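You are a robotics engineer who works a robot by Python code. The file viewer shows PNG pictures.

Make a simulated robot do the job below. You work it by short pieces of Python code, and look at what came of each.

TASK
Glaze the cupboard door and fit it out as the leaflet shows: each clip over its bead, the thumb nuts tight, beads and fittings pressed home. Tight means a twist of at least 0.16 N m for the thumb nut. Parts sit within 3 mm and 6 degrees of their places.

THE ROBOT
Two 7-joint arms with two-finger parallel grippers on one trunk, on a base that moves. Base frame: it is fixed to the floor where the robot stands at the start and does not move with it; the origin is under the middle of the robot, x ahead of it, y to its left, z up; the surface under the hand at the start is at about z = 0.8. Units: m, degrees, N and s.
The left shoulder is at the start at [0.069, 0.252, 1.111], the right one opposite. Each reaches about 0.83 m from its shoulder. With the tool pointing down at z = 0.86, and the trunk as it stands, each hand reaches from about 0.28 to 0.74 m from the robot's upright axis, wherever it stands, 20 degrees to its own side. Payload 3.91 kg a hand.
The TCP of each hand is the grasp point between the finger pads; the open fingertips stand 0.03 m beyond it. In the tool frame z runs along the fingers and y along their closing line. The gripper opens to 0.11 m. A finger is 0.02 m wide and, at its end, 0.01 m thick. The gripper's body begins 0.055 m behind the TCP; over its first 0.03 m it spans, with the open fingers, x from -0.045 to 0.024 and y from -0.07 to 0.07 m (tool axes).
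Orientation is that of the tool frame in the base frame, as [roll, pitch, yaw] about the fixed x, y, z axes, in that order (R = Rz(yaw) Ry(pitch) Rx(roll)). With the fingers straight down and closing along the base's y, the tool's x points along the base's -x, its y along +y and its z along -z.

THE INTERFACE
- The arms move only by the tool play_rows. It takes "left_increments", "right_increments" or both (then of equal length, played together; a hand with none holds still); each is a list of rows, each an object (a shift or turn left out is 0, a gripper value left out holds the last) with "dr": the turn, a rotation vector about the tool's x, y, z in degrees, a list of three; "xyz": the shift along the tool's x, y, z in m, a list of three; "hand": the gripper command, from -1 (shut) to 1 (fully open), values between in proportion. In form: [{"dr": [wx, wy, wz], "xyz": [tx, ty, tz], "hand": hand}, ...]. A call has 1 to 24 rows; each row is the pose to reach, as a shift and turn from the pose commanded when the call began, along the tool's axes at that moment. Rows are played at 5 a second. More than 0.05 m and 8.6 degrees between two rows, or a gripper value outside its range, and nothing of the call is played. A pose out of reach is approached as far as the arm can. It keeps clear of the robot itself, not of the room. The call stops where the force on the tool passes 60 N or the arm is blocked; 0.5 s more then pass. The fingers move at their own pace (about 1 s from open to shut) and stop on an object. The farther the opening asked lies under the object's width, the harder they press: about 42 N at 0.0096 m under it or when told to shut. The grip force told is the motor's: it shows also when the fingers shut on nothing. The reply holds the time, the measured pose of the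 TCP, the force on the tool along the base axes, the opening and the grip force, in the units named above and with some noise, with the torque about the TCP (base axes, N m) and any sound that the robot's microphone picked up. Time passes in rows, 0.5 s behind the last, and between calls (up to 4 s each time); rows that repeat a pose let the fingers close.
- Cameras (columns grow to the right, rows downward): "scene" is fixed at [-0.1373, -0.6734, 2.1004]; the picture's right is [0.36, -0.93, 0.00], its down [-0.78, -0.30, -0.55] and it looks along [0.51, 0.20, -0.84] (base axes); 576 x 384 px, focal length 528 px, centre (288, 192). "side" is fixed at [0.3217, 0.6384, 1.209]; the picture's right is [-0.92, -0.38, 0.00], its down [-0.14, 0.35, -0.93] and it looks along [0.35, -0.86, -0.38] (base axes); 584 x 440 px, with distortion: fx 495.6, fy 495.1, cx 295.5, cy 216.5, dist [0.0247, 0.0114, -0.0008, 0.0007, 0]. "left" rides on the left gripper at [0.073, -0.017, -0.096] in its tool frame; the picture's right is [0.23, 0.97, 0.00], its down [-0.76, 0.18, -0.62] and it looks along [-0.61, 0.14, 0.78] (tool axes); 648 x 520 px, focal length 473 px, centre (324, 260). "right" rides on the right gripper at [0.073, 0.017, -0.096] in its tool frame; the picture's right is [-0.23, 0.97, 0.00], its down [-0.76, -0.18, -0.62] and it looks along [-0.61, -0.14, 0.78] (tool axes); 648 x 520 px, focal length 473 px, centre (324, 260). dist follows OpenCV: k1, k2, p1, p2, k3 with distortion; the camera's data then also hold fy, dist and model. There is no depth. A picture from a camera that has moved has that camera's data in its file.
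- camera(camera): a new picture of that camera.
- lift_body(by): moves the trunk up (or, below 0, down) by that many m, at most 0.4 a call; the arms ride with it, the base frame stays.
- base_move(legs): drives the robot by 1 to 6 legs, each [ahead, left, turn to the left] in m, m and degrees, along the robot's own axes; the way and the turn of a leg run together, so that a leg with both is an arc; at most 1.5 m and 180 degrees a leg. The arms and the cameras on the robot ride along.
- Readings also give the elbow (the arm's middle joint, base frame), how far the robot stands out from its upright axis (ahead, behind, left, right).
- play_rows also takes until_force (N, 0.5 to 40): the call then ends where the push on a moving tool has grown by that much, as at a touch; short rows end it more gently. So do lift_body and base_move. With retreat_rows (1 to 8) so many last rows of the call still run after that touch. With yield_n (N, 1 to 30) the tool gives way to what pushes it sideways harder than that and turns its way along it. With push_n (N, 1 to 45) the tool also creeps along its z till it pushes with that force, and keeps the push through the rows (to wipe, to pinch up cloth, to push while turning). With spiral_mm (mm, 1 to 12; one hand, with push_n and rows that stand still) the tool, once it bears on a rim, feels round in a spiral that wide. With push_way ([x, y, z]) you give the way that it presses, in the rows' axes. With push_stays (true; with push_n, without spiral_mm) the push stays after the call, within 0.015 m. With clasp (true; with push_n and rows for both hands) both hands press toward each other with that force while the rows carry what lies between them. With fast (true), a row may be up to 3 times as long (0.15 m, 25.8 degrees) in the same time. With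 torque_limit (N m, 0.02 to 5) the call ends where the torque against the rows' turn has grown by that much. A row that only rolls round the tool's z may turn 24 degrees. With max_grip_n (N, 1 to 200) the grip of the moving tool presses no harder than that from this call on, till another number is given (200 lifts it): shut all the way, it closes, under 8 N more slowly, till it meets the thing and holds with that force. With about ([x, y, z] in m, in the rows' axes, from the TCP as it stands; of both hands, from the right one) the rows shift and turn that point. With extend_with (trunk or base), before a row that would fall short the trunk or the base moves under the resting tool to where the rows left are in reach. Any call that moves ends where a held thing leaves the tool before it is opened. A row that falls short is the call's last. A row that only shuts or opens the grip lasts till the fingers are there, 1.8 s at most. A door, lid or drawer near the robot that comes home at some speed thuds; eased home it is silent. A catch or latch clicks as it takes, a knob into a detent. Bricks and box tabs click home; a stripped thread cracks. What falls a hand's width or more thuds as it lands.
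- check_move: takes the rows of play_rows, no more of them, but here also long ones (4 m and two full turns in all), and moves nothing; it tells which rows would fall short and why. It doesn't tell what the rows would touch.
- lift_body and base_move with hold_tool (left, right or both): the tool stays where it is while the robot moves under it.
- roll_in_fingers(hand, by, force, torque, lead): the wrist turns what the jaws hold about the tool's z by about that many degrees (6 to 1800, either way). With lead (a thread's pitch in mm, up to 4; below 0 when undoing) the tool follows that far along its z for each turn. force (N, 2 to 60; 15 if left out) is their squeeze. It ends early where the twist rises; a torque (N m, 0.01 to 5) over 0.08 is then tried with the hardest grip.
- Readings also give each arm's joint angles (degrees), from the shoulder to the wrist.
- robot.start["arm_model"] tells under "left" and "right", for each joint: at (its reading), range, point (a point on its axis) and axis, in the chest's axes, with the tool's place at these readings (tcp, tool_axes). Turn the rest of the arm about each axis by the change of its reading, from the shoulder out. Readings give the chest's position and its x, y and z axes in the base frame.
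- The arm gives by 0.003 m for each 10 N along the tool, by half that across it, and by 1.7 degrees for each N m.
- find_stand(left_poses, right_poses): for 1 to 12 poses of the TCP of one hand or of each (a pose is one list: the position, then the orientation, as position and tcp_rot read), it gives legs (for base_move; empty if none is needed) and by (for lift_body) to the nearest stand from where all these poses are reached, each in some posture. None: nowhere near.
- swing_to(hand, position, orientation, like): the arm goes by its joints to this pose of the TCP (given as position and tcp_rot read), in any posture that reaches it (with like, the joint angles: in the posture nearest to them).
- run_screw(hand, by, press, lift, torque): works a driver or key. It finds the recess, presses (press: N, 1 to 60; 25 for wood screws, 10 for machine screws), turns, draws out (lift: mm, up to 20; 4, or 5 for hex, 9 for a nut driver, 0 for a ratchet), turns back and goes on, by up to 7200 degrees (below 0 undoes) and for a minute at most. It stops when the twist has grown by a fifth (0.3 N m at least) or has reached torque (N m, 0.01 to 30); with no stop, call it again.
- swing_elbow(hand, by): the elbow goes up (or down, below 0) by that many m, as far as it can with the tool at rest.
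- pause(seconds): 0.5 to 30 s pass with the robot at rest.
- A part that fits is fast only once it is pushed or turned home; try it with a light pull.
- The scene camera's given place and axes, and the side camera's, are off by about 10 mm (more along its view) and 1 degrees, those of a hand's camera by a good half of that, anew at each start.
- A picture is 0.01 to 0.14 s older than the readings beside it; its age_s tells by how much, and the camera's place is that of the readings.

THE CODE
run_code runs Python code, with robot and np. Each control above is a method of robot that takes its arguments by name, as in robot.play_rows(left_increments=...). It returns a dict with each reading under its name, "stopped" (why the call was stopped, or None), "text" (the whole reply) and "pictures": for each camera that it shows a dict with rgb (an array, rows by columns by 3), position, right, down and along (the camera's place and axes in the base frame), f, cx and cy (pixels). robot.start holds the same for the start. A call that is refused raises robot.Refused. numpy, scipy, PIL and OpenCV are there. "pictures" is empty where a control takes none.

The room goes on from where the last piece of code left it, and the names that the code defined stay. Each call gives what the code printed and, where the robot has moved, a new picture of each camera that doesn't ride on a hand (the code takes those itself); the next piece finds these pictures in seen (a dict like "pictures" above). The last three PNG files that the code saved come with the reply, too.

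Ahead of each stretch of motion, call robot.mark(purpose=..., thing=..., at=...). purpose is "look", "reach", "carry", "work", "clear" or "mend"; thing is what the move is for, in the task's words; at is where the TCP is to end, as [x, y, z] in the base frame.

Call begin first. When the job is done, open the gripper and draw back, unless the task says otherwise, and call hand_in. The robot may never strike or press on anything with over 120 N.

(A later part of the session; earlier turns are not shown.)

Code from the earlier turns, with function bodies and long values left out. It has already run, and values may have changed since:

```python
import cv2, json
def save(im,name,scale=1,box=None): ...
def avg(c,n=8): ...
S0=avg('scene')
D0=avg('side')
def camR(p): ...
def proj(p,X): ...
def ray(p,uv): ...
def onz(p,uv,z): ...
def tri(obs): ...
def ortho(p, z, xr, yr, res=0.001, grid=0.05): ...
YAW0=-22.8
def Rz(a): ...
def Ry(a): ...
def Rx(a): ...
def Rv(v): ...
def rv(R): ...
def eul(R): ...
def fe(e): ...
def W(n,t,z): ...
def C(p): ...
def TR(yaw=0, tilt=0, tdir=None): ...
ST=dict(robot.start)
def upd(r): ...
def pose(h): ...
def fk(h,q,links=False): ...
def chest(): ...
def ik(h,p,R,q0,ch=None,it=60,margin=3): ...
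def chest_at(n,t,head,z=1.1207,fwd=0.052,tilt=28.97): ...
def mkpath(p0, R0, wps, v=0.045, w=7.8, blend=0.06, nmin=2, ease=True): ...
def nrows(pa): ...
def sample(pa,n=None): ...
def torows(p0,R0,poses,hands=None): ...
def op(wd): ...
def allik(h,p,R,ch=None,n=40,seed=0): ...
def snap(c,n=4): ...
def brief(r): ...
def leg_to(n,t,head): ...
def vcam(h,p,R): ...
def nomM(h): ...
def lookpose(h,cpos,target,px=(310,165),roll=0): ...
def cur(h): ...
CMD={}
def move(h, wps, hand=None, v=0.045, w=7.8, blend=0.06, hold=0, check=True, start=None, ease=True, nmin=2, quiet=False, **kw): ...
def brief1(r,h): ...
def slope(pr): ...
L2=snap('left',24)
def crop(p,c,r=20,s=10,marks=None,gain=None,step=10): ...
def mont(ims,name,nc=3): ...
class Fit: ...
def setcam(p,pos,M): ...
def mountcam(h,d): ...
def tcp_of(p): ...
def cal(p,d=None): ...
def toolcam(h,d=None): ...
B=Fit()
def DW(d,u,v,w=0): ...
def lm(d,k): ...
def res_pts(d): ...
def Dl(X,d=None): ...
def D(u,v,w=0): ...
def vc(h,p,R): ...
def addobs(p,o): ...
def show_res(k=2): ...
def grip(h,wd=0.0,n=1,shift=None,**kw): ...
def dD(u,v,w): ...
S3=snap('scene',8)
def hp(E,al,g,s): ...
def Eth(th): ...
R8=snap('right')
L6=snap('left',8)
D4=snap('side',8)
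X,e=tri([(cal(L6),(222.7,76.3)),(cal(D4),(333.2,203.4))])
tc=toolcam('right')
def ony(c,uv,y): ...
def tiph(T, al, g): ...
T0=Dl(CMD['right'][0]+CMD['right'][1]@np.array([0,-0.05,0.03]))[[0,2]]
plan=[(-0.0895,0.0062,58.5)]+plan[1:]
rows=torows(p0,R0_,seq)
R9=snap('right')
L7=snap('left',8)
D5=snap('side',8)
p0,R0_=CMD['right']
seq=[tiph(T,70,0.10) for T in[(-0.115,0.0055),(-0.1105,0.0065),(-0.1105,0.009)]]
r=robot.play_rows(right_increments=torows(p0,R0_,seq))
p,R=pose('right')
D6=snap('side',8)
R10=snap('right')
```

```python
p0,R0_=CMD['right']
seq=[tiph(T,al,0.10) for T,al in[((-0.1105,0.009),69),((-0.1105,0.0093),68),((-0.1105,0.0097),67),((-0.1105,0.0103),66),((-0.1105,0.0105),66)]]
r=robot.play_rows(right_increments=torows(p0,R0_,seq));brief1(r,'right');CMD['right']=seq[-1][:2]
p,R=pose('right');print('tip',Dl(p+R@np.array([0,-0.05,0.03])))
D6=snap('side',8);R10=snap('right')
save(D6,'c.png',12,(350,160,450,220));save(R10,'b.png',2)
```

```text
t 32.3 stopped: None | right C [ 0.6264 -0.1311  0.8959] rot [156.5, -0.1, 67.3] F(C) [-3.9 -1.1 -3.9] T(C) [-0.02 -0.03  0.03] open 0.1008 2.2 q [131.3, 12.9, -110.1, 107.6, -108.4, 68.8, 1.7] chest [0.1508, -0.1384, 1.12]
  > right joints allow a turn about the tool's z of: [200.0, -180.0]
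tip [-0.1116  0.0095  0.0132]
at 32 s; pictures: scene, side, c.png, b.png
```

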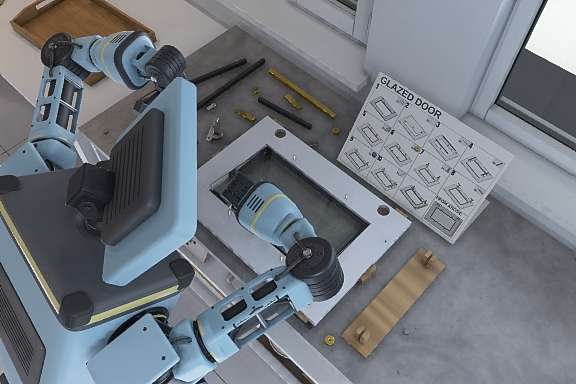

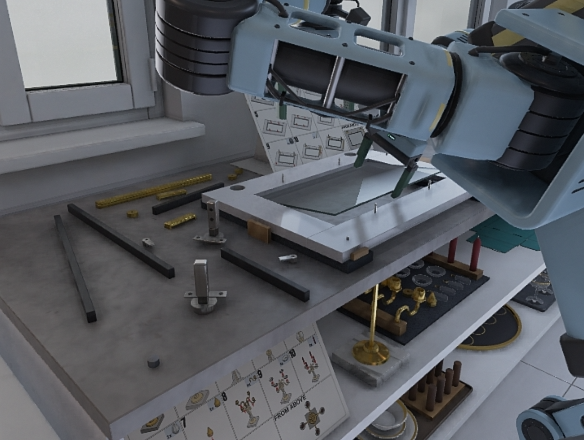

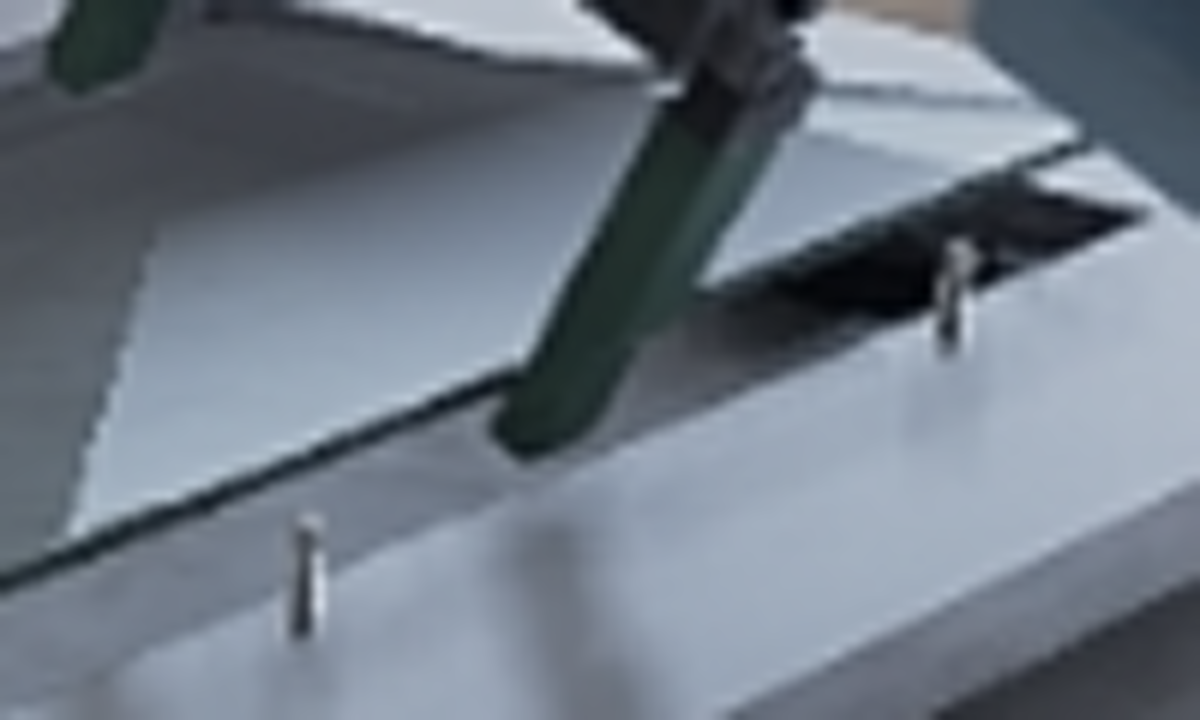

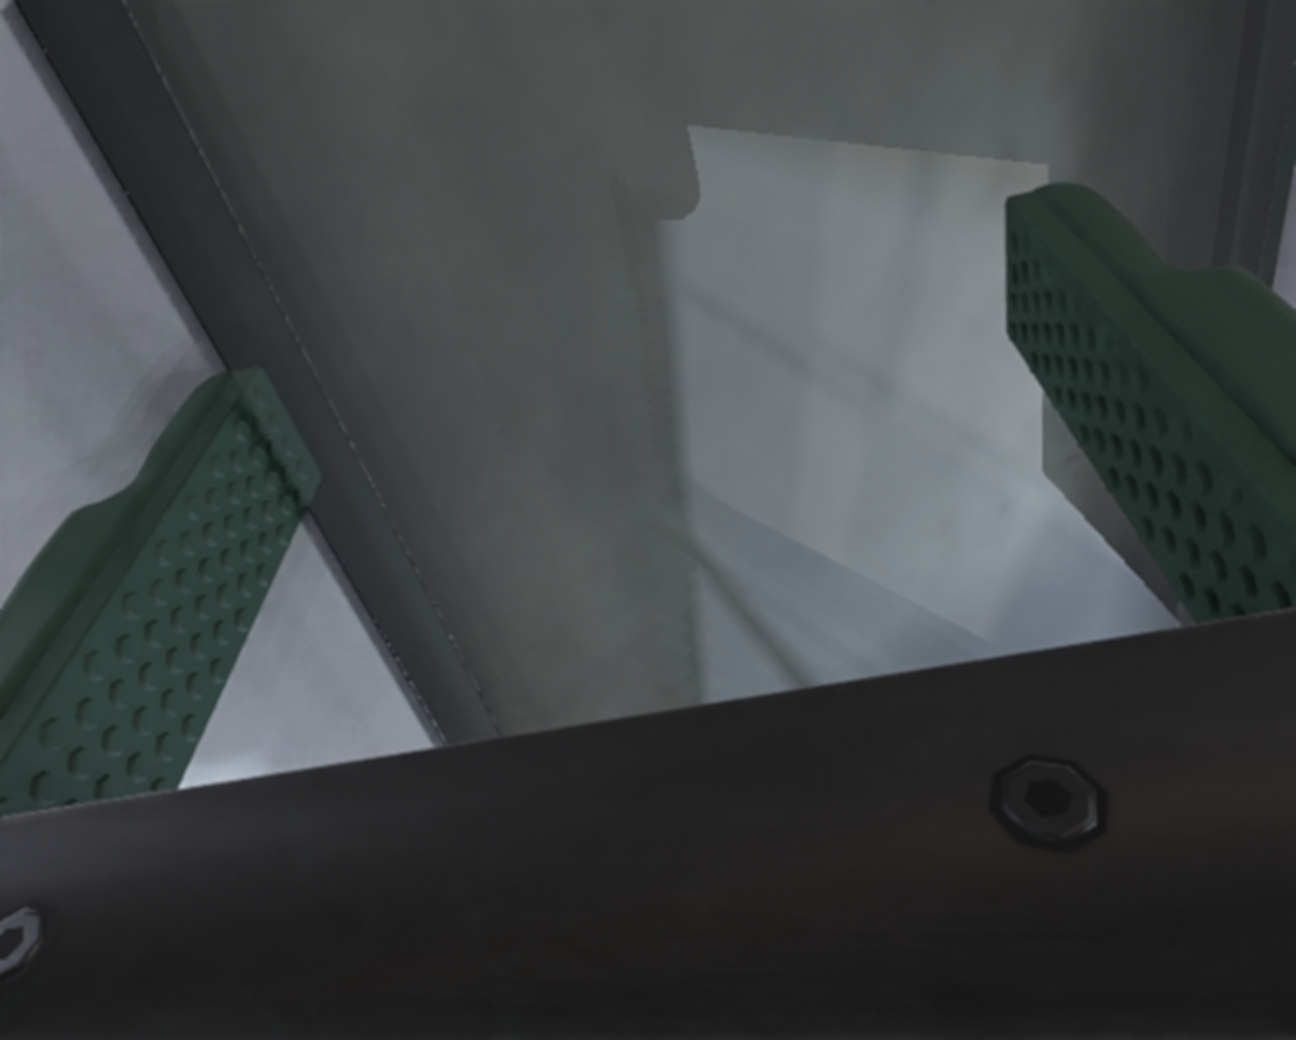

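```python
robot.mark(purpose='carry',thing='pane',at=list(tiph((-0.12,0.008),66,0.1)[0]))
p0,R0_=CMD['right']
seq=[tiph(T,66,0.10) for T in[(-0.1108,0.009),(-0.1112,0.0078),(-0.112,0.0075),(-0.113,0.0075),(-0.114,0.0075),(-0.115,0.0075),(-0.116,0.0075),(-0.117,0.0075),(-0.1185,0.0078),(-0.120,0.0085)]]
r=robot.play_rows(right_increments=torows(p0,R0_,seq));brief1(r,'right');CMD['right']=seq[-1][:2]
p,R=pose('right');print('tip',Dl(p+R@np.array([0,-0.05,0.03])))
R11=snap('right');L8=snap('left',8);D7=snap('side',8)
save(L8,'a.png',2);save(R11,'b.png',2);save(D7,'c.png',5,(230,110,480,260))
```

```text
t 34.5 stopped: None | right C [ 0.618  -0.1319  0.8938] rot [156.4, -0.2, 67.2] F(C) [-0.3 -0.3  0.5] T(C) [-0.03  0.01 -0.01] open 0.1 0.0 q [131.3, 13.2, -110.2, 109.5, -109.1, 69.3, 3.5] chest [0.151, -0.1381, 1.12]
  > right joints allow a turn about the tool's z of: [200.0, -180.0]
tip [-0.1199  0.0088  0.011 ]
at 35 s; pictures: scene, side, a.png, b.png, c.png
```

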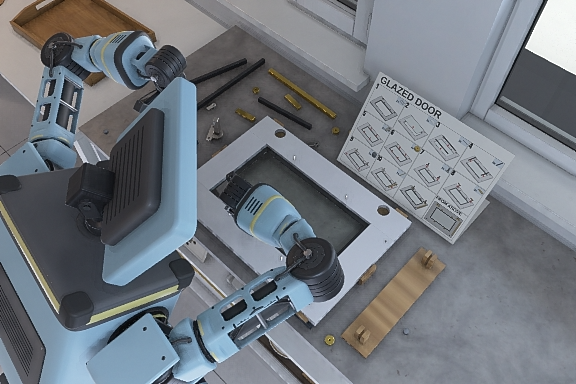

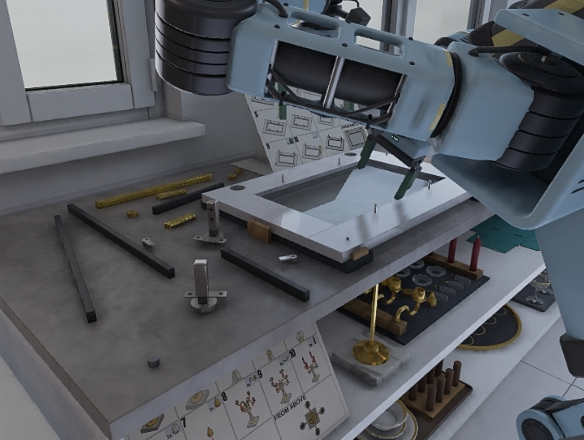

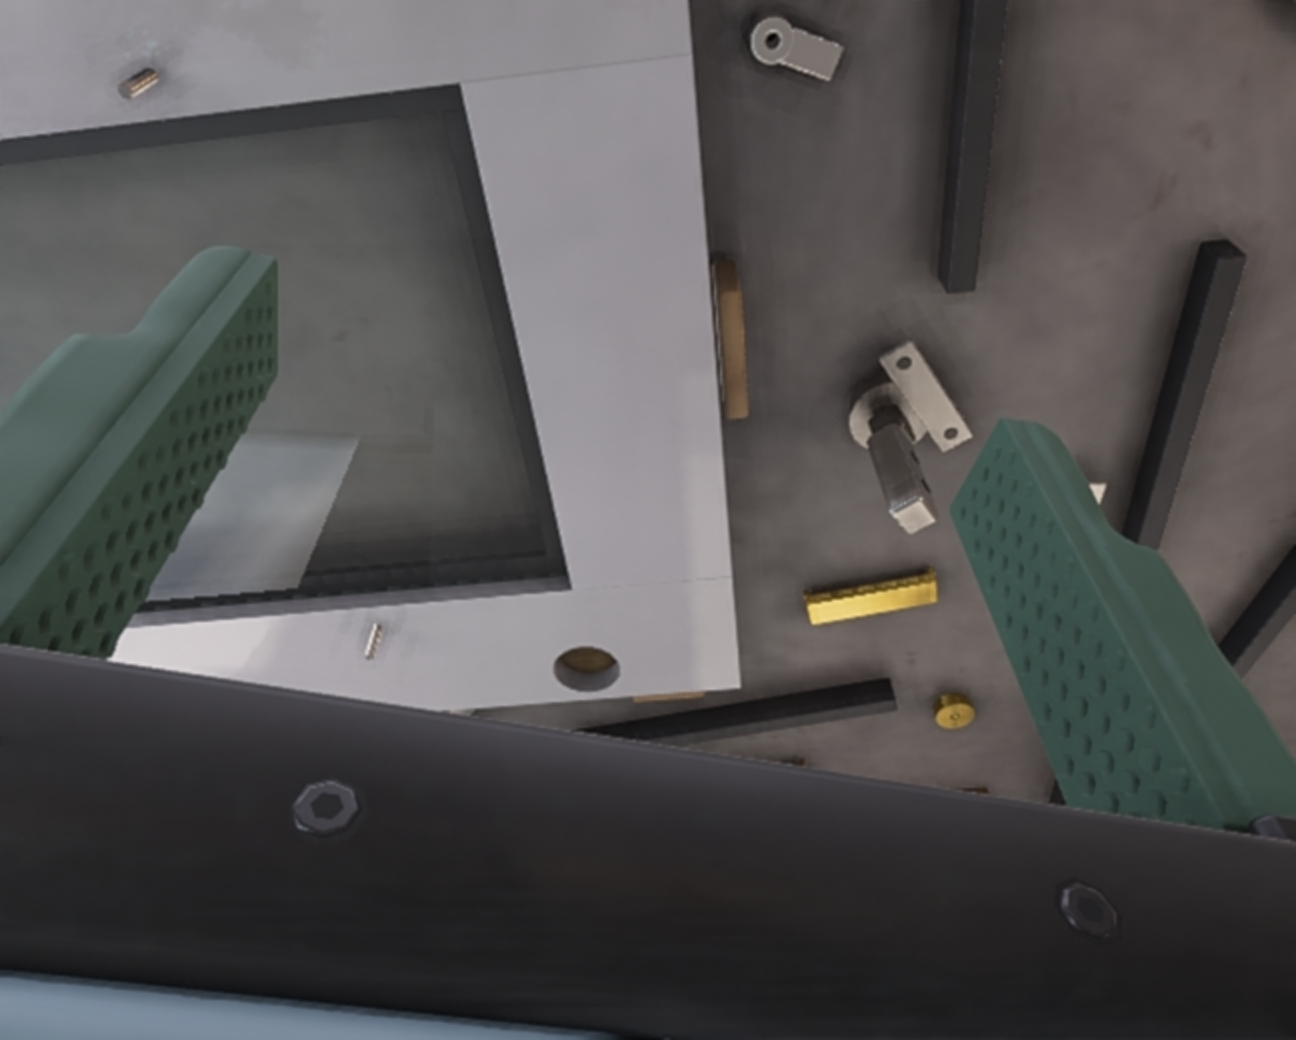

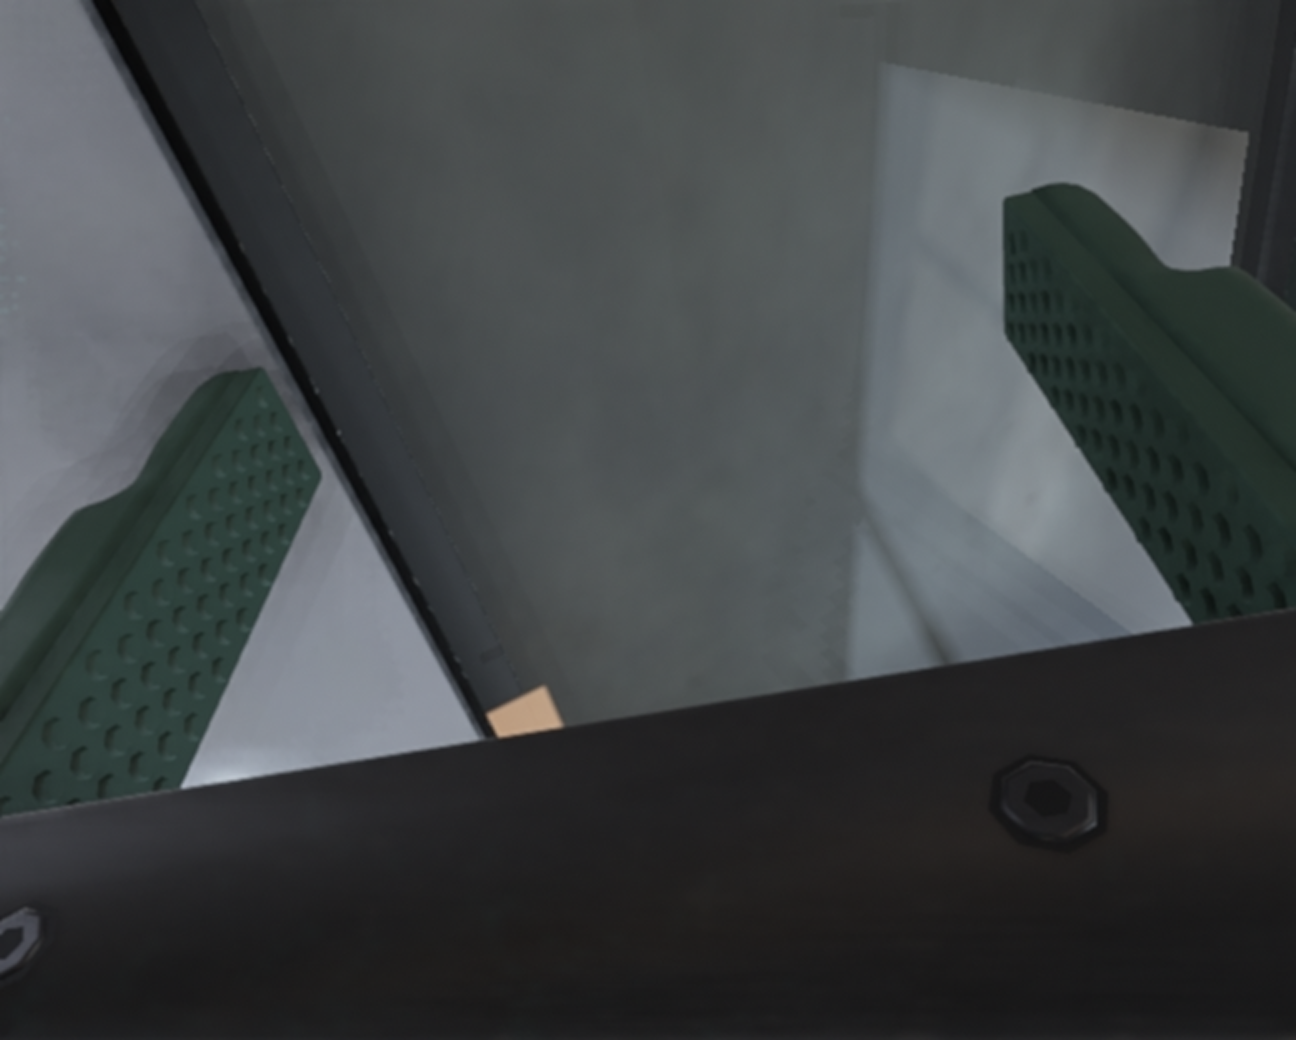

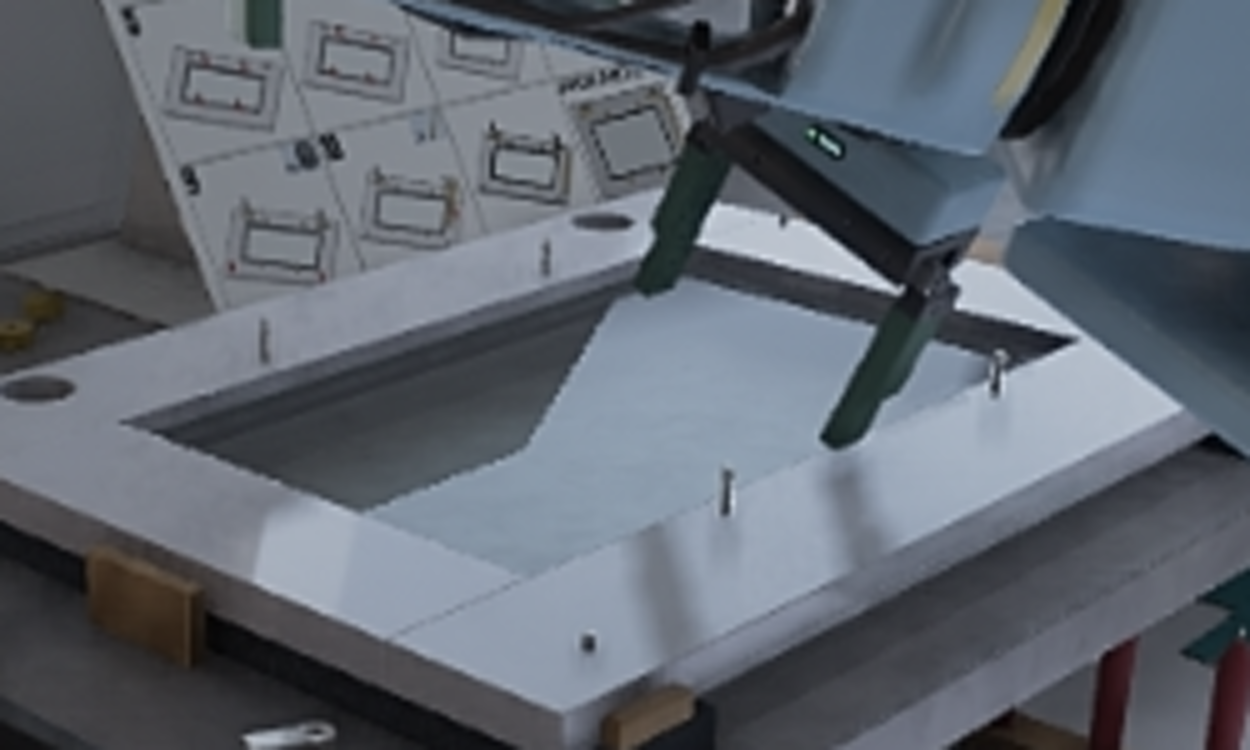

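```python
def orthoC(p,z,nr,tr,res=0.0005,grid=0.05,gain=None):
    ns=np.arange(nr[1],nr[0],-res); ts=np.arange(tr[1],tr[0],-res)
    N,T=np.meshgrid(ns,ts,indexing='ij')
    X=np.stack([N,T,np.full_like(N,z)],-1)@Rz(YAW0).T
    uv=proj(p,X).astype(np.float32)
    im=cv2.remap(p['rgb'],uv[...,0]-0.5,uv[...,1]-0.5,cv2.INTER_CUBIC)
    if gain: im=(255*(im/255.)**gain).astype(np.uint8)
    if grid:
        for x in np.arange(np.ceil(nr[0]/grid)*grid,nr[1],grid):
            r=int(round((nr[1]-x)/res)); cv2.putText(im,'%.3f'%x,(4,r+4),0,0.4,(255,255,0),1)
            for y in np.arange(np.ceil(tr[0]/grid)*grid,tr[1],grid):
                c=int(round((tr[1]-y)/res)); cv2.drawMarker(im,(c,r),(0,255,255),cv2.MARKER_CROSS,5,1)
        for y in np.arange(np.ceil(tr[0]/grid)*grid,tr[1],grid):
            c=int(round((tr[1]-y)/res)); cv2.putText(im,'%.3f'%y,(c-20,12),0,0.4,(255,255,0),1)
    return im
save(orthoC(cal(S0),0.81,(0.43,1.2),(-0.2,0.6),0.0006,gain=0.8),'a.png')
S4=snap('scene',12)
save(orthoC(cal(S3),0.81,(0.43,1.2),(-0.95,-0.05),0.0006,gain=0.8),'b.png')
```

```text
at 35 s; pictures: a.png, b.png
```

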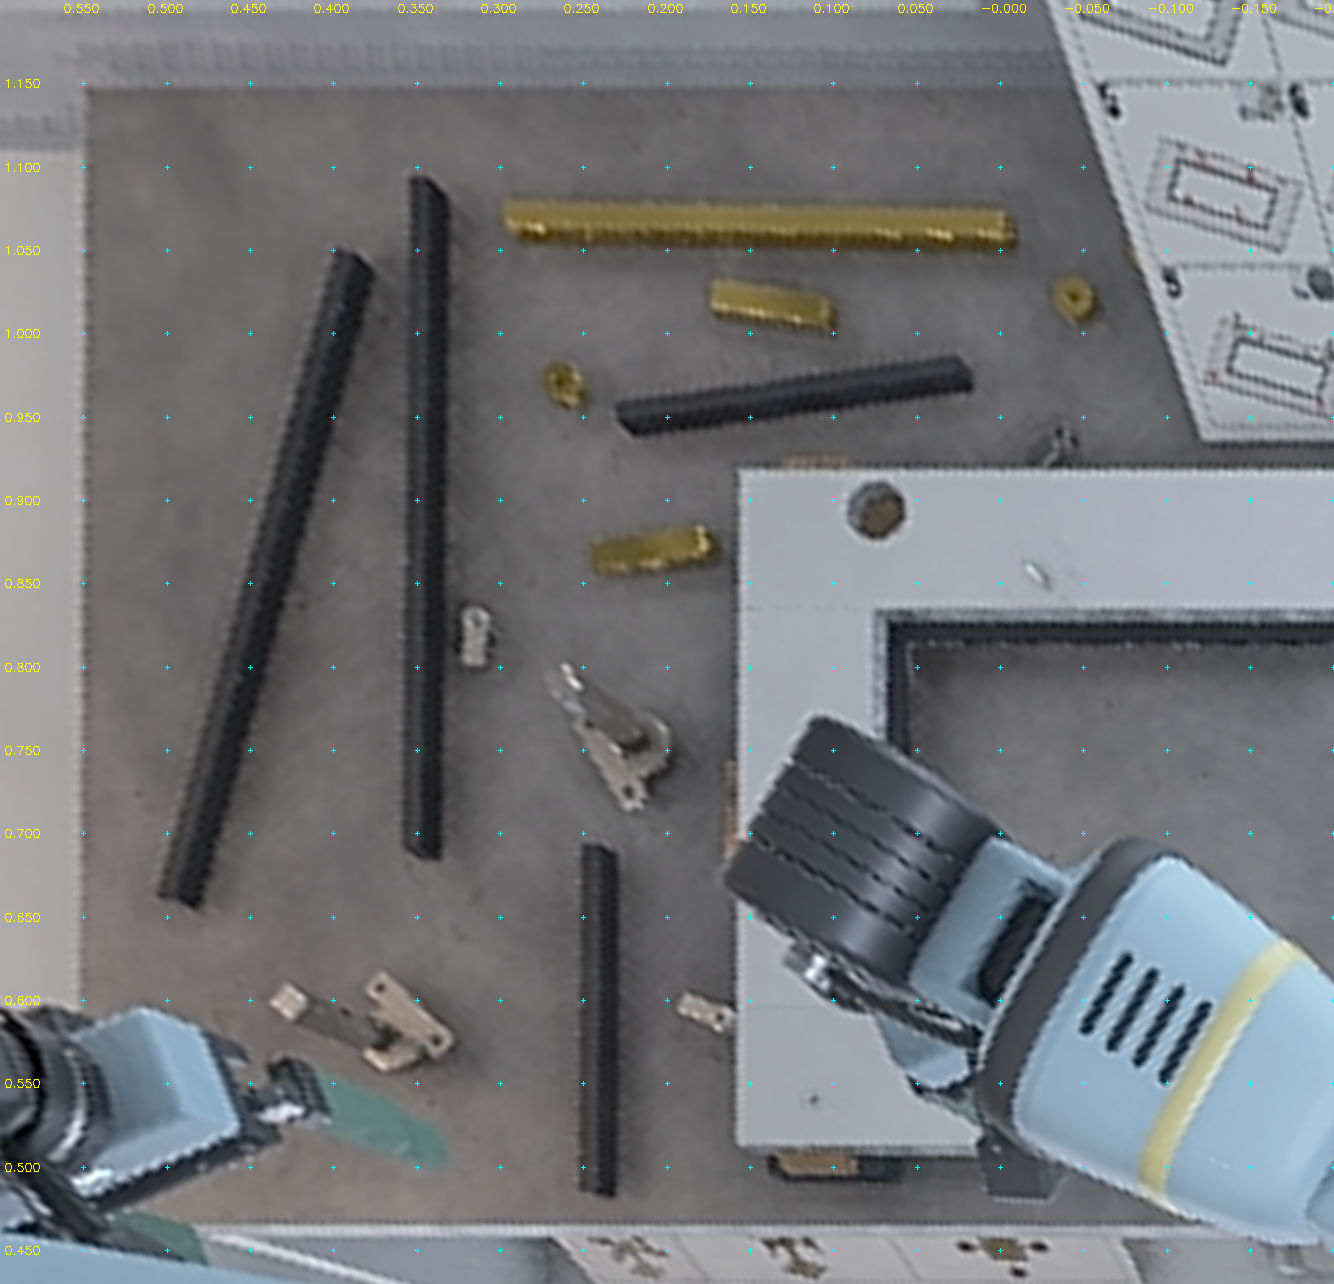

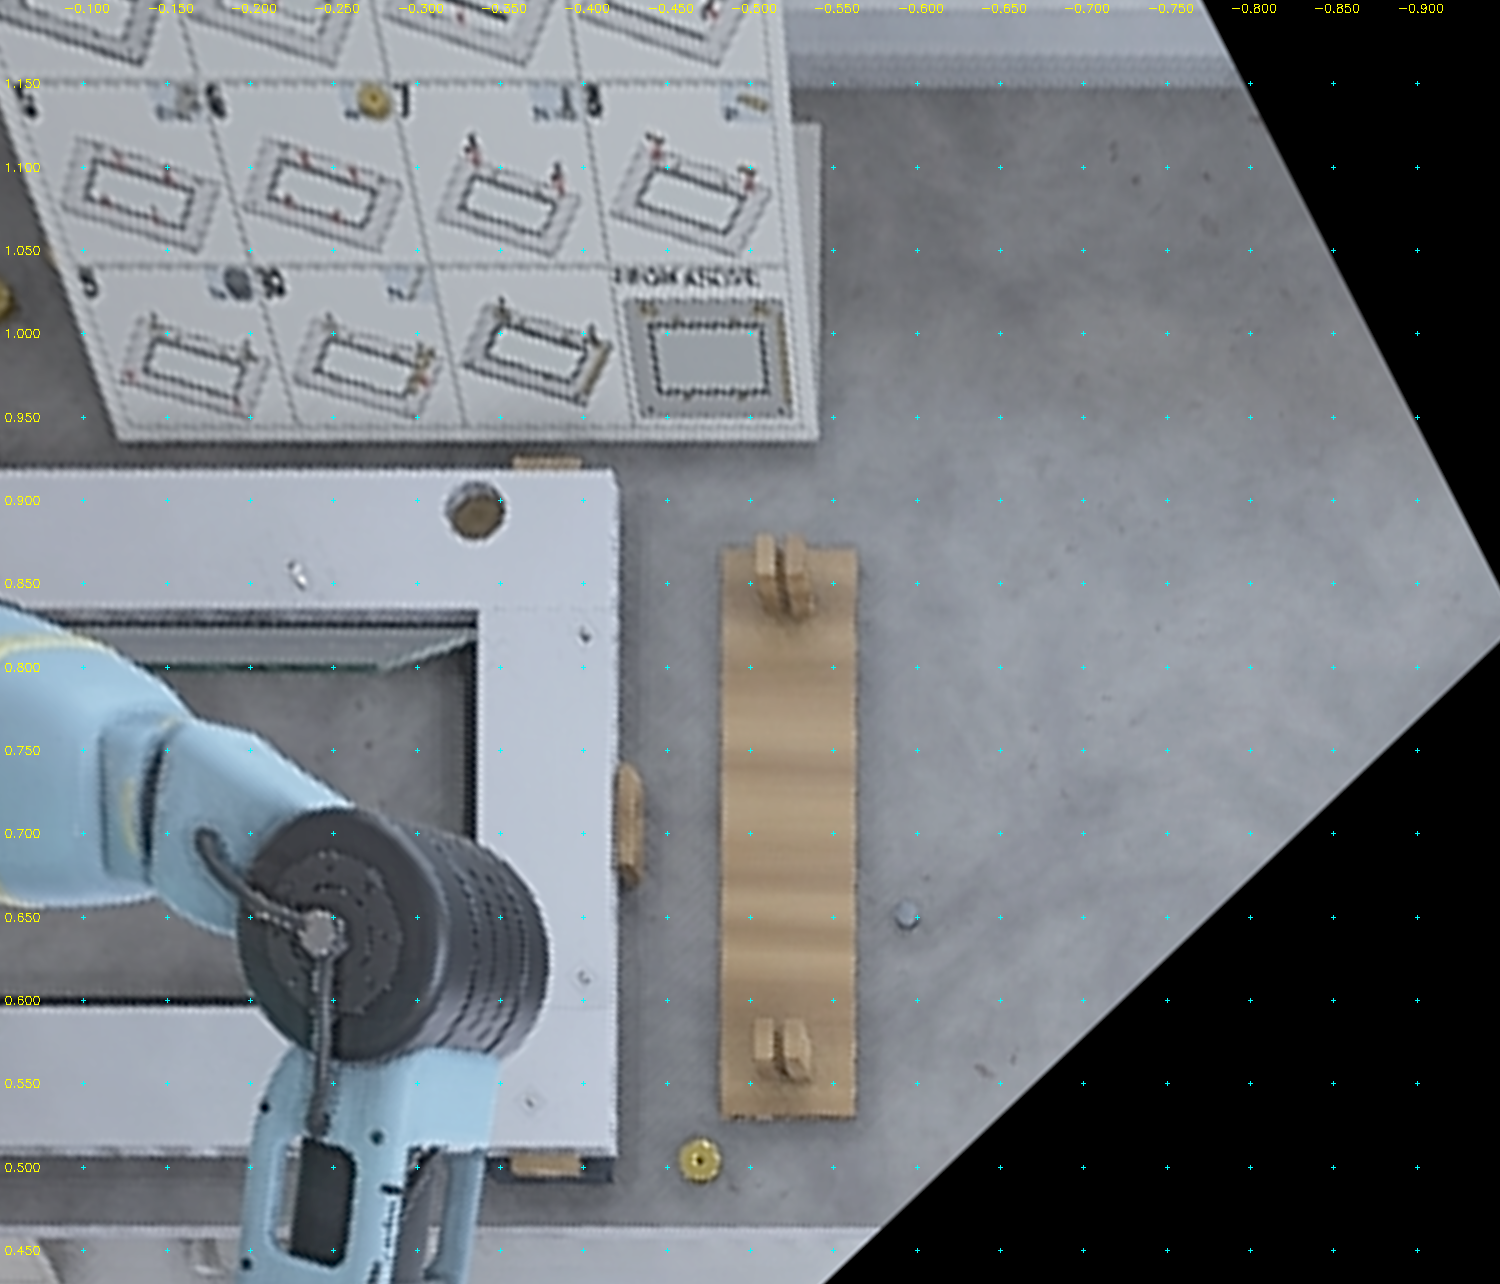

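```python
def stretch(im,lo=50,hi=150): return np.clip((im.astype(np.float32)-lo)/(hi-lo)*255,0,255).astype(np.uint8)
save(stretch(D0['rgb'],30,130),'a.png',5,(20,150,320,330))
save(stretch(S0['rgb'],50,150),'b.png',6,(120,20,380,190))
save(stretch(L2['rgb'][::-1,::-1],40,160),'c.png',6,(0,260,200,520))
```

```text
at 35 s; pictures: a.png, b.png, c.png
```

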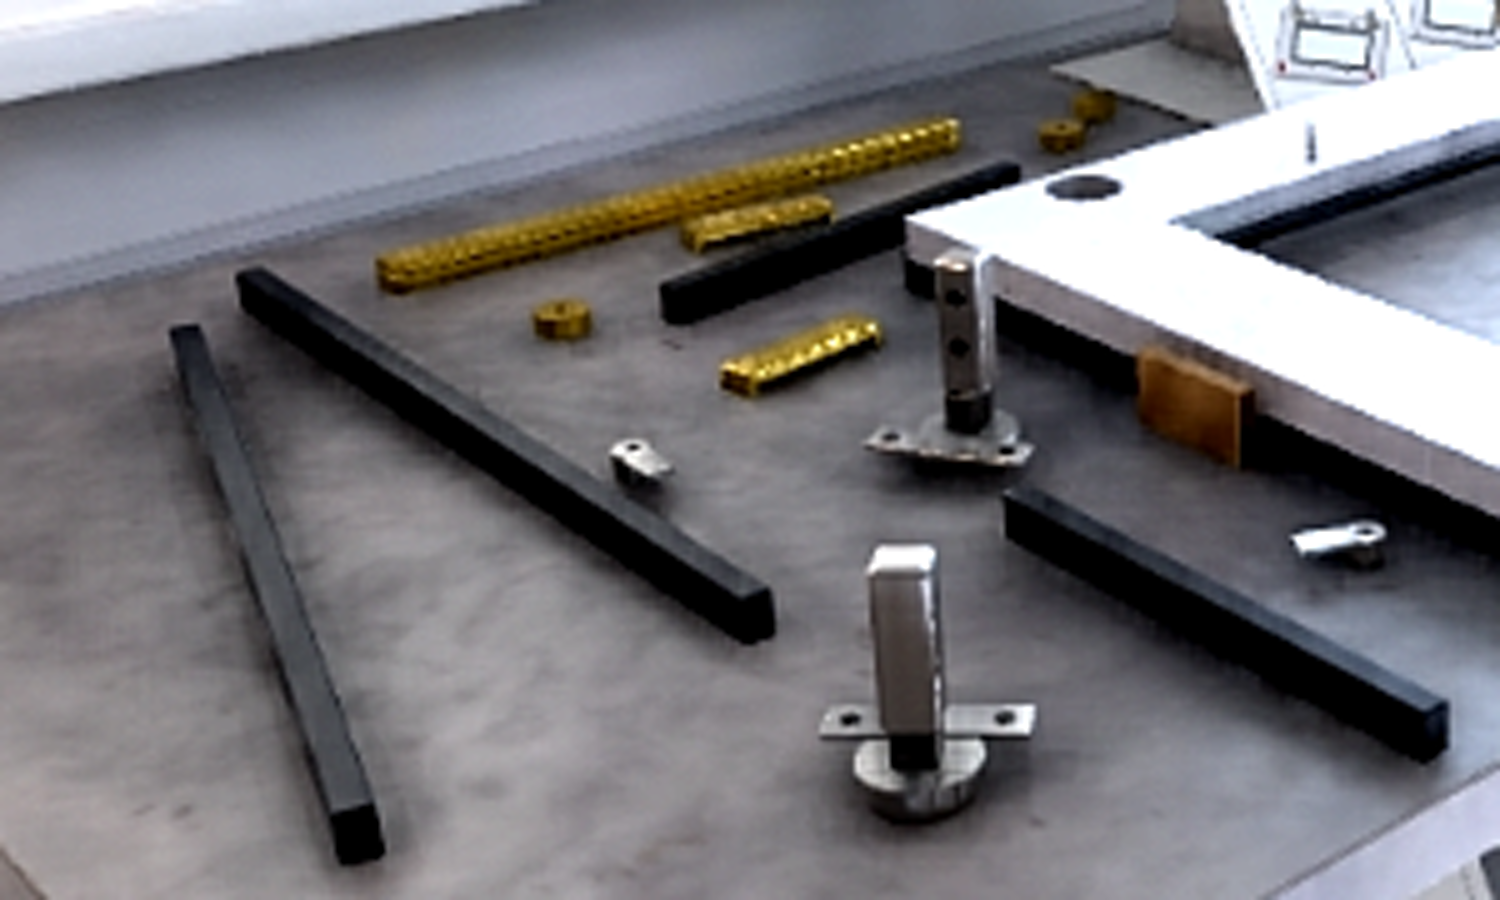

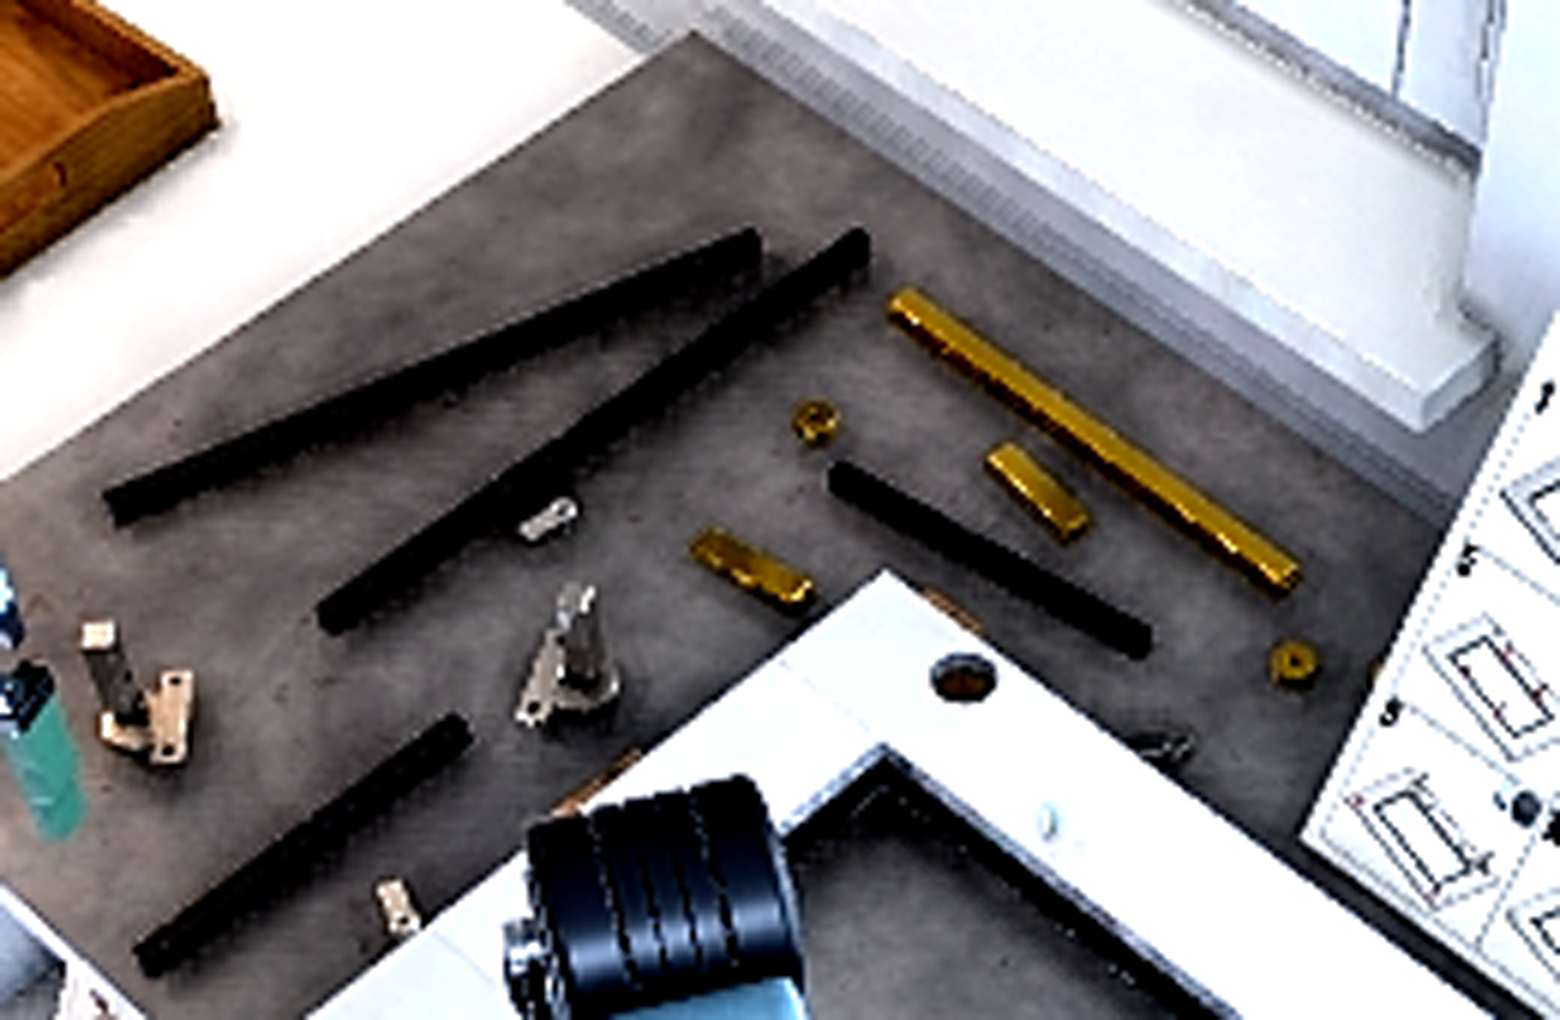

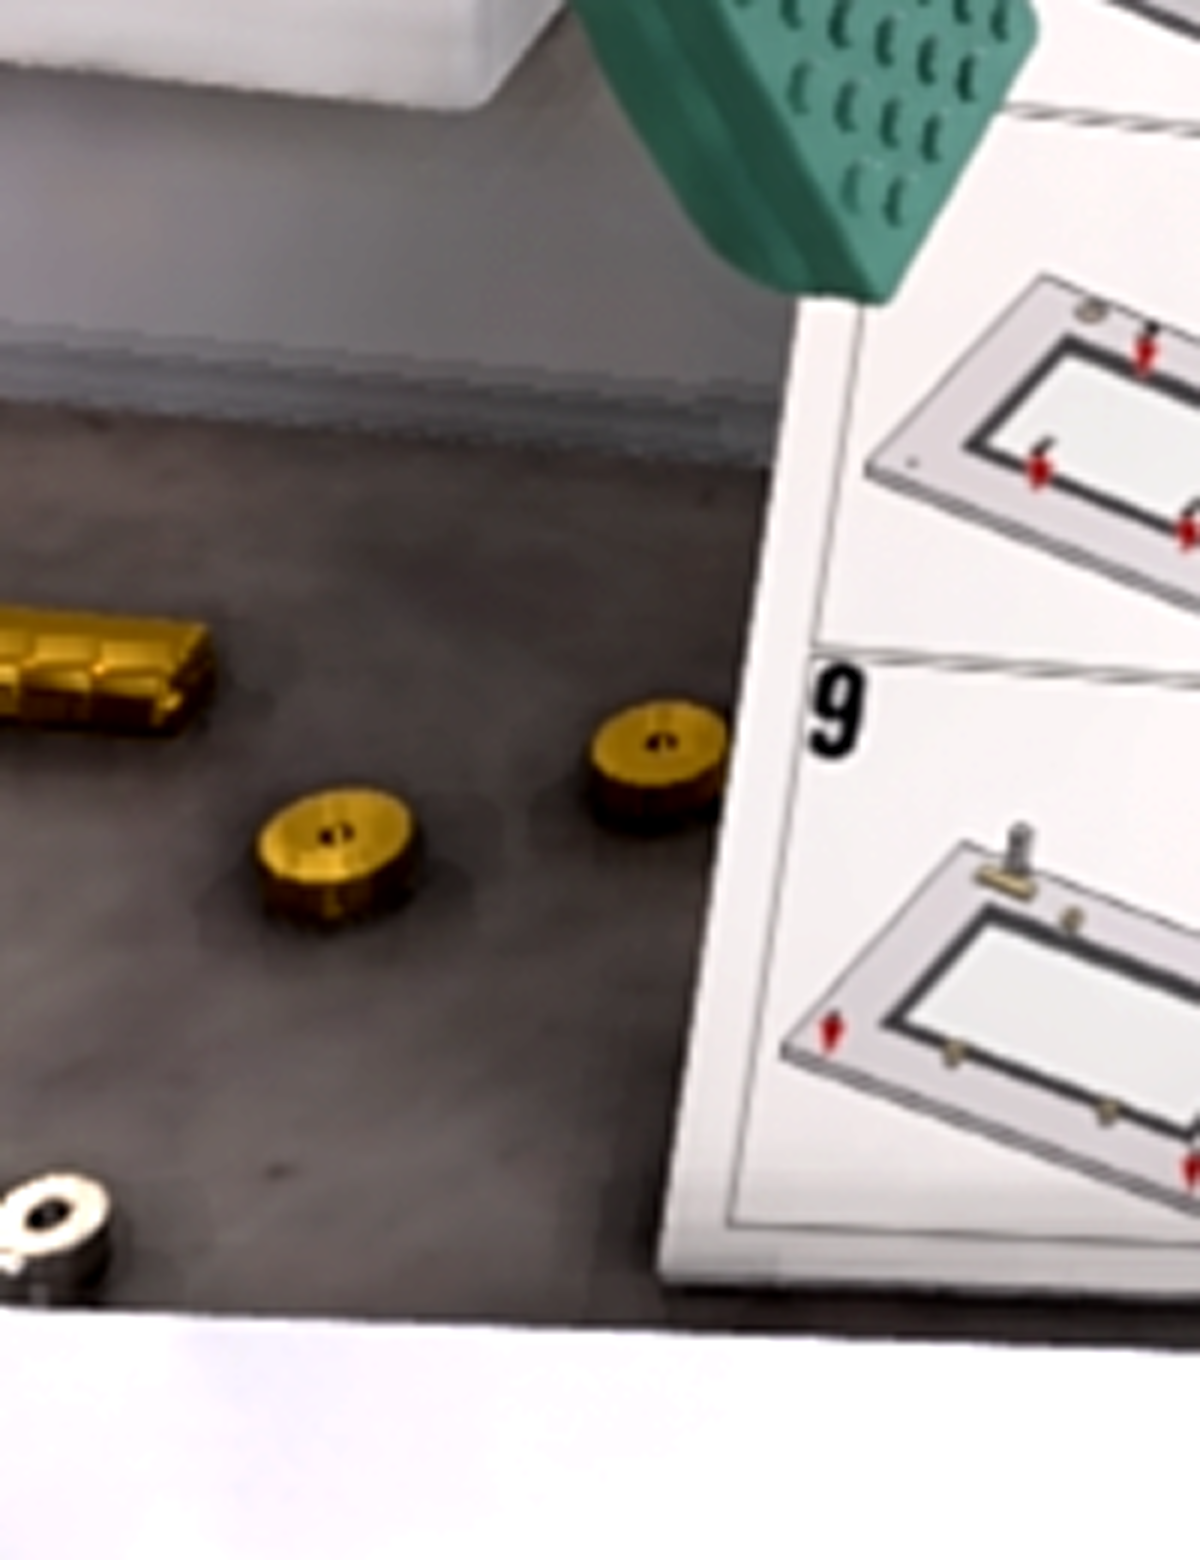

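```python
def PZ(p,R): return [float(x) for x in p]+[float(x) for x in eul(R)]
def stand(left=None,right=None):
    kw={}
    if left: kw['left_poses']=[PZ(*x) for x in left]
    if right: kw['right_poses']=[PZ(*x) for x in right]
    r=robot.find_stand(**kw)
    if r['legs'] is None: return None
    x,y,hd=ST['robot x, y, heading'];p=np.array([x,y,0.])
    for a,l,t in r['legs']: p=p+Rz(hd)@np.array([a,l,0]);hd+=t
    return C(p)[:2].round(3),round(hd-YAW0,1),r['by']
for t in(0.3,0.145,-0.087):
    for n in(0.9,0.95,1.0,1.03,1.06,1.09,1.12):
        print(n,t,stand([(W(n,t,0.83),TR(0))]),'|',stand(right=[(W(n,t,0.83),TR(0))]))
print(stand([(W(0.889,0.346,0.835),TR(0)),(W(0.854,0.442,0.835),TR(-14)),(W(0.81,-0.141,0.87),TR(-90)),(W(0.59,-0.141,0.87),TR(-90)),(W(0.963,0.125,0.835),TR(-83)),(W(0.70,-0.337,0.87),TR(0))]))
```

```text
0.9 0.3 (array([0.158, 0.088]), -38.5, -0.1) | (array([0.181, 0.236]), 51.5, 0.0)
0.95 0.3 (array([0.181, 0.236]), -68.5, 0.0) | (array([0.181, 0.236]), 81.5, 0.0)
1.0 0.3 (array([0.181, 0.236]), -68.5, -0.1) | (array([0.181, 0.236]), 81.5, -0.1)
1.03 0.3 (array([0.181, 0.236]), -68.5, -0.1) | (array([0.181, 0.236]), 81.5, -0.1)
1.06 0.3 None | None
1.09 0.3 None | None
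1.12 0.3 None | None
0.9 0.145 (array([0.147, 0.014]), -38.5, -0.2) | (array([0.158, 0.088]), 51.5, -0.1)
0.95 0.145 (array([0.17 , 0.162]), -68.5, -0.1) | (array([0.181, 0.236]), 51.5, -0.1)
1.0 0.145 (array([0.17 , 0.162]), -68.5, -0.1) | (array([0.181, 0.236]), 51.5, -0.1)
1.03 0.145 (array([0.17 , 0.162]), -68.5, -0.1) | (array([0.181, 0.236]), 51.5, -0.1)
1.06 0.145 None | None
1.09 0.145 None | None
1.12 0.145 None | None
0.9 -0.087 (array([ 0.136, -0.06 ]), -68.5, 0.0) | (array([ 0.136, -0.06 ]), 51.5, -0.1)
0.95 -0.087 (array([ 0.136, -0.06 ]), -68.5, -0.1) | (array([0.147, 0.014]), 51.5, -0.1)
1.0 -0.087 (array([ 0.136, -0.06 ]), -68.5, -0.1) | (array([0.147, 0.014]), 51.5, -0.1)
1.03 -0.087 None | None
1.06 -0.087 None | None
1.09 -0.087 None | None
1.12 -0.087 None | None
(array([0.158, 0.088]), -68.5, -0.1)
at 35 s; pictures: scene, side
```

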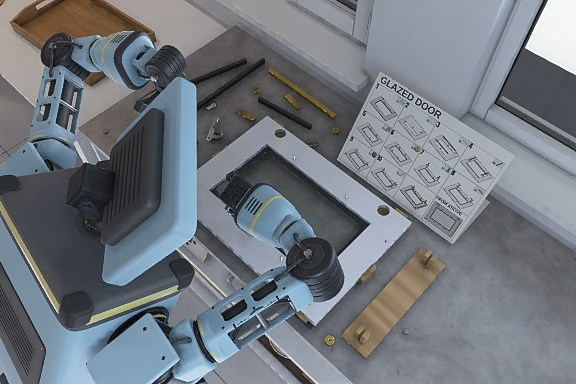

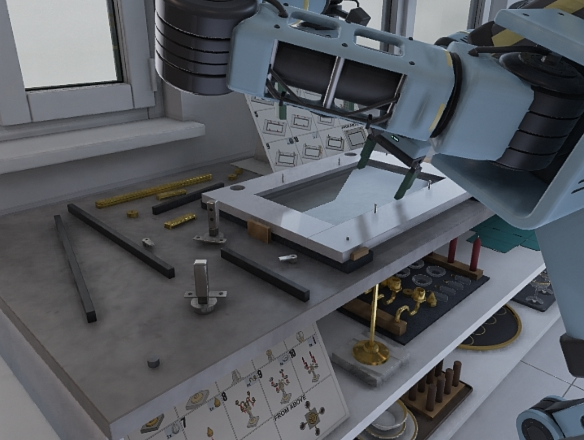

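```python
def teststand(st,h,items,dz=0,show=True):
    x,y,hd=ST['robot x, y, heading']; Rr=Rz(hd-(YAW0+st[2])); o=W(st[0],st[1],0)
    tf=lambda p,R:(np.array([x,y,0])+Rr@(p-o)-[0,0,dz],Rr@R)
    p0,R0=CMD.get(h) or pose(h); out=[]
    for name,p,R in items:
        p1,R1=tf(p,R); p2=p1+[0,0,0.08]
        Rm=R0@Rv(rv(R0.T@R1)/2)
        seq=[((p0+p2)/2,Rm),(p2,R1),(p1,R1)]
        t=robot.check_move(**{h+'_increments':torows(p0,R0,seq)})['text']
        if 'every row' not in t: out.append(name+': '+t[t.find('(row'):][:170])
    print(st,dz,'ok' if not out else '');[print('    ',o_) for o_ in out]
items=[('B',W(0.889,0.346,0.838),TR(175)),('A',W(0.854,0.442,0.838),TR(166)),('S1',W(0.588,0.243,0.838),TR(0)),('S2',W(0.963,0.125,0.838),TR(97)),
('far',W(0.81,-0.141,0.867),TR(90)),('near',W(0.59,-0.141,0.867),TR(90)),('left',W(0.70,0.055,0.867),TR(0)),('right',W(0.70,-0.337,0.867),TR(0)),
('c1',W(0.59,0.17,0.83),TR(65)),('c2',W(0.825,0.315,0.83),TR(175)),('c3',W(0.935,-0.038,0.83),TR(135)),
('sNL',W(0.565,-0.04,0.868),TR(0)),('sNR',W(0.565,-0.24,0.868),TR(0)),('sFL',W(0.838,-0.04,0.868),TR(0)),('sFR',W(0.838,-0.24,0.868),TR(0)),('nA',W(0.97,0.262,0.83),TR(90))]
for st in[(0.18,0.0,-30),(0.18,-0.04,-33),(0.185,-0.05,-40)]: teststand(st,'left',items)
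```

```text
(0.18, 0.0, -30) 0 
     B: (row 1: joint 7 at its end (1 is at the shoulder); short by 0.117 m and 39.0 degrees; another posture of the arm reaches the last pose; with extend_with the robot looks f
     A: (row 1: joint 7 at its end (1 is at the shoulder); short by 0.142 m and 43.0 degrees; another posture of the arm reaches the last pose; with extend_with the robot looks f
     S1: (row 2: joint 4 at its end (1 is at the shoulder); short by 0.11 m and 16.0 degrees; the last pose is in reach with the trunk moved by 0.05 m; with extend_with the robot 
     near: (row 3: the arm would meet the other arm; short by 0.029 m and 0.0 degrees; the last pose is in reach with the trunk moved by -0.05 m; with extend_with the robot looks fo
     c1: (row 2: joint 4 at its end (1 is at the shoulder); short by 0.076 m and 32.0 degrees; the last pose is in reach with the trunk moved by 0.05 m; with extend_with the robot
     c2: (row 1: joint 6, 7 at its end (1 is at the shoulder); short by 0.095 m and 36.0 degrees; another posture of the arm reaches the last pose; with extend_with the robot look
     sNR: (row 2: the arm would meet the other arm; short by 0.131 m and 18.0 degrees; the last pose is in reach with the trunk moved by -0.25 m; with extend_with the robot looks f
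(0.18, -0.04, -33) 0 
     B: (row 1: joint 7 at its end (1 is at the shoulder); short by 0.133 m and 38.0 degrees; another posture of the arm reaches the last pose; with extend_with the robot looks f
     A: (row 1: joint 6, 7 at its end (1 is at the shoulder); short by 0.156 m and 42.0 degrees; another posture of the arm reaches the last pose; with extend_with the robot look
     S1: (row 2: joint 4 at its end (1 is at the shoulder); short by 0.157 m and 20.0 degrees; the last pose is in reach with the trunk moved by 0.05 m; with extend_with the robot
     c1: (row 2: joint 4 at its end (1 is at the shoulder); short by 0.12 m and 44.0 degrees; the last pose is in reach with the trunk moved by 0.05 m; with extend_with the robot 
     c2: (row 1: joint 6, 7 at its end (1 is at the shoulder); short by 0.11 m and 35.0 degrees; another posture of the arm reaches the last pose; with extend_with the robot looks
     sNL: (row 3: joint 4 at its end (1 is at the shoulder); short by 0.06 m and 0.0 degrees; another posture of the arm reaches the last pose; with extend_with the robot looks for
     sNR: (row 2: the arm would meet the other arm; short by 0.069 m and 12.0 degrees; no clear posture reaches the last pose from here; it does with the base 0.1 m ahead and 0.0 t
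(0.185, -0.05, -40) 0 
     B: (row 1: joint 7 at its end (1 is at the shoulder); short by 0.147 m and 35.0 degrees; another posture of the arm reaches the last pose; with extend_with the robot looks f
     A: (row 1: joint 6, 7 at its end (1 is at the shoulder); short by 0.169 m and 39.0 degrees; another posture of the arm reaches the last pose; with extend_with the robot look
     S1: (row 1: joint 4 at its end (1 is at the shoulder); short by 0.031 m and 4.0 degrees; the last pose is in reach with the trunk moved by 0.05 m; with extend_with the robot 
     c1: (row 1: joint 4 at its end (1 is at the shoulder); short by 0.014 m and 4.0 degrees; the last pose is in reach with the trunk moved by 0.1 m; with extend_with the robot l
     c2: (row 1: joint 6, 7 at its end (1 is at the shoulder); short by 0.121 m and 33.0 degrees; another posture of the arm reaches the last pose; with extend_with the robot look
     c3: (row 1: joint 7 at its end (1 is at the shoulder); short by 0.094 m and 49.0 degrees; another posture of the arm reaches the last pose; with extend_with the robot looks f
     sNL: (row 2: joint 4 at its end (1 is at the shoulder); short by 0.052 m and 14.0 degrees; the last pose is in reach with the trunk moved by 0.1 m; with extend_with the robot 
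     sNR: (row 3: the arm would meet the other arm; short by 0.017 m and 0.0 degrees; the last pose is in reach with the trunk moved by -0.05 m; with extend_with the robot looks fo
at 35 s; pictures: scene, side
```

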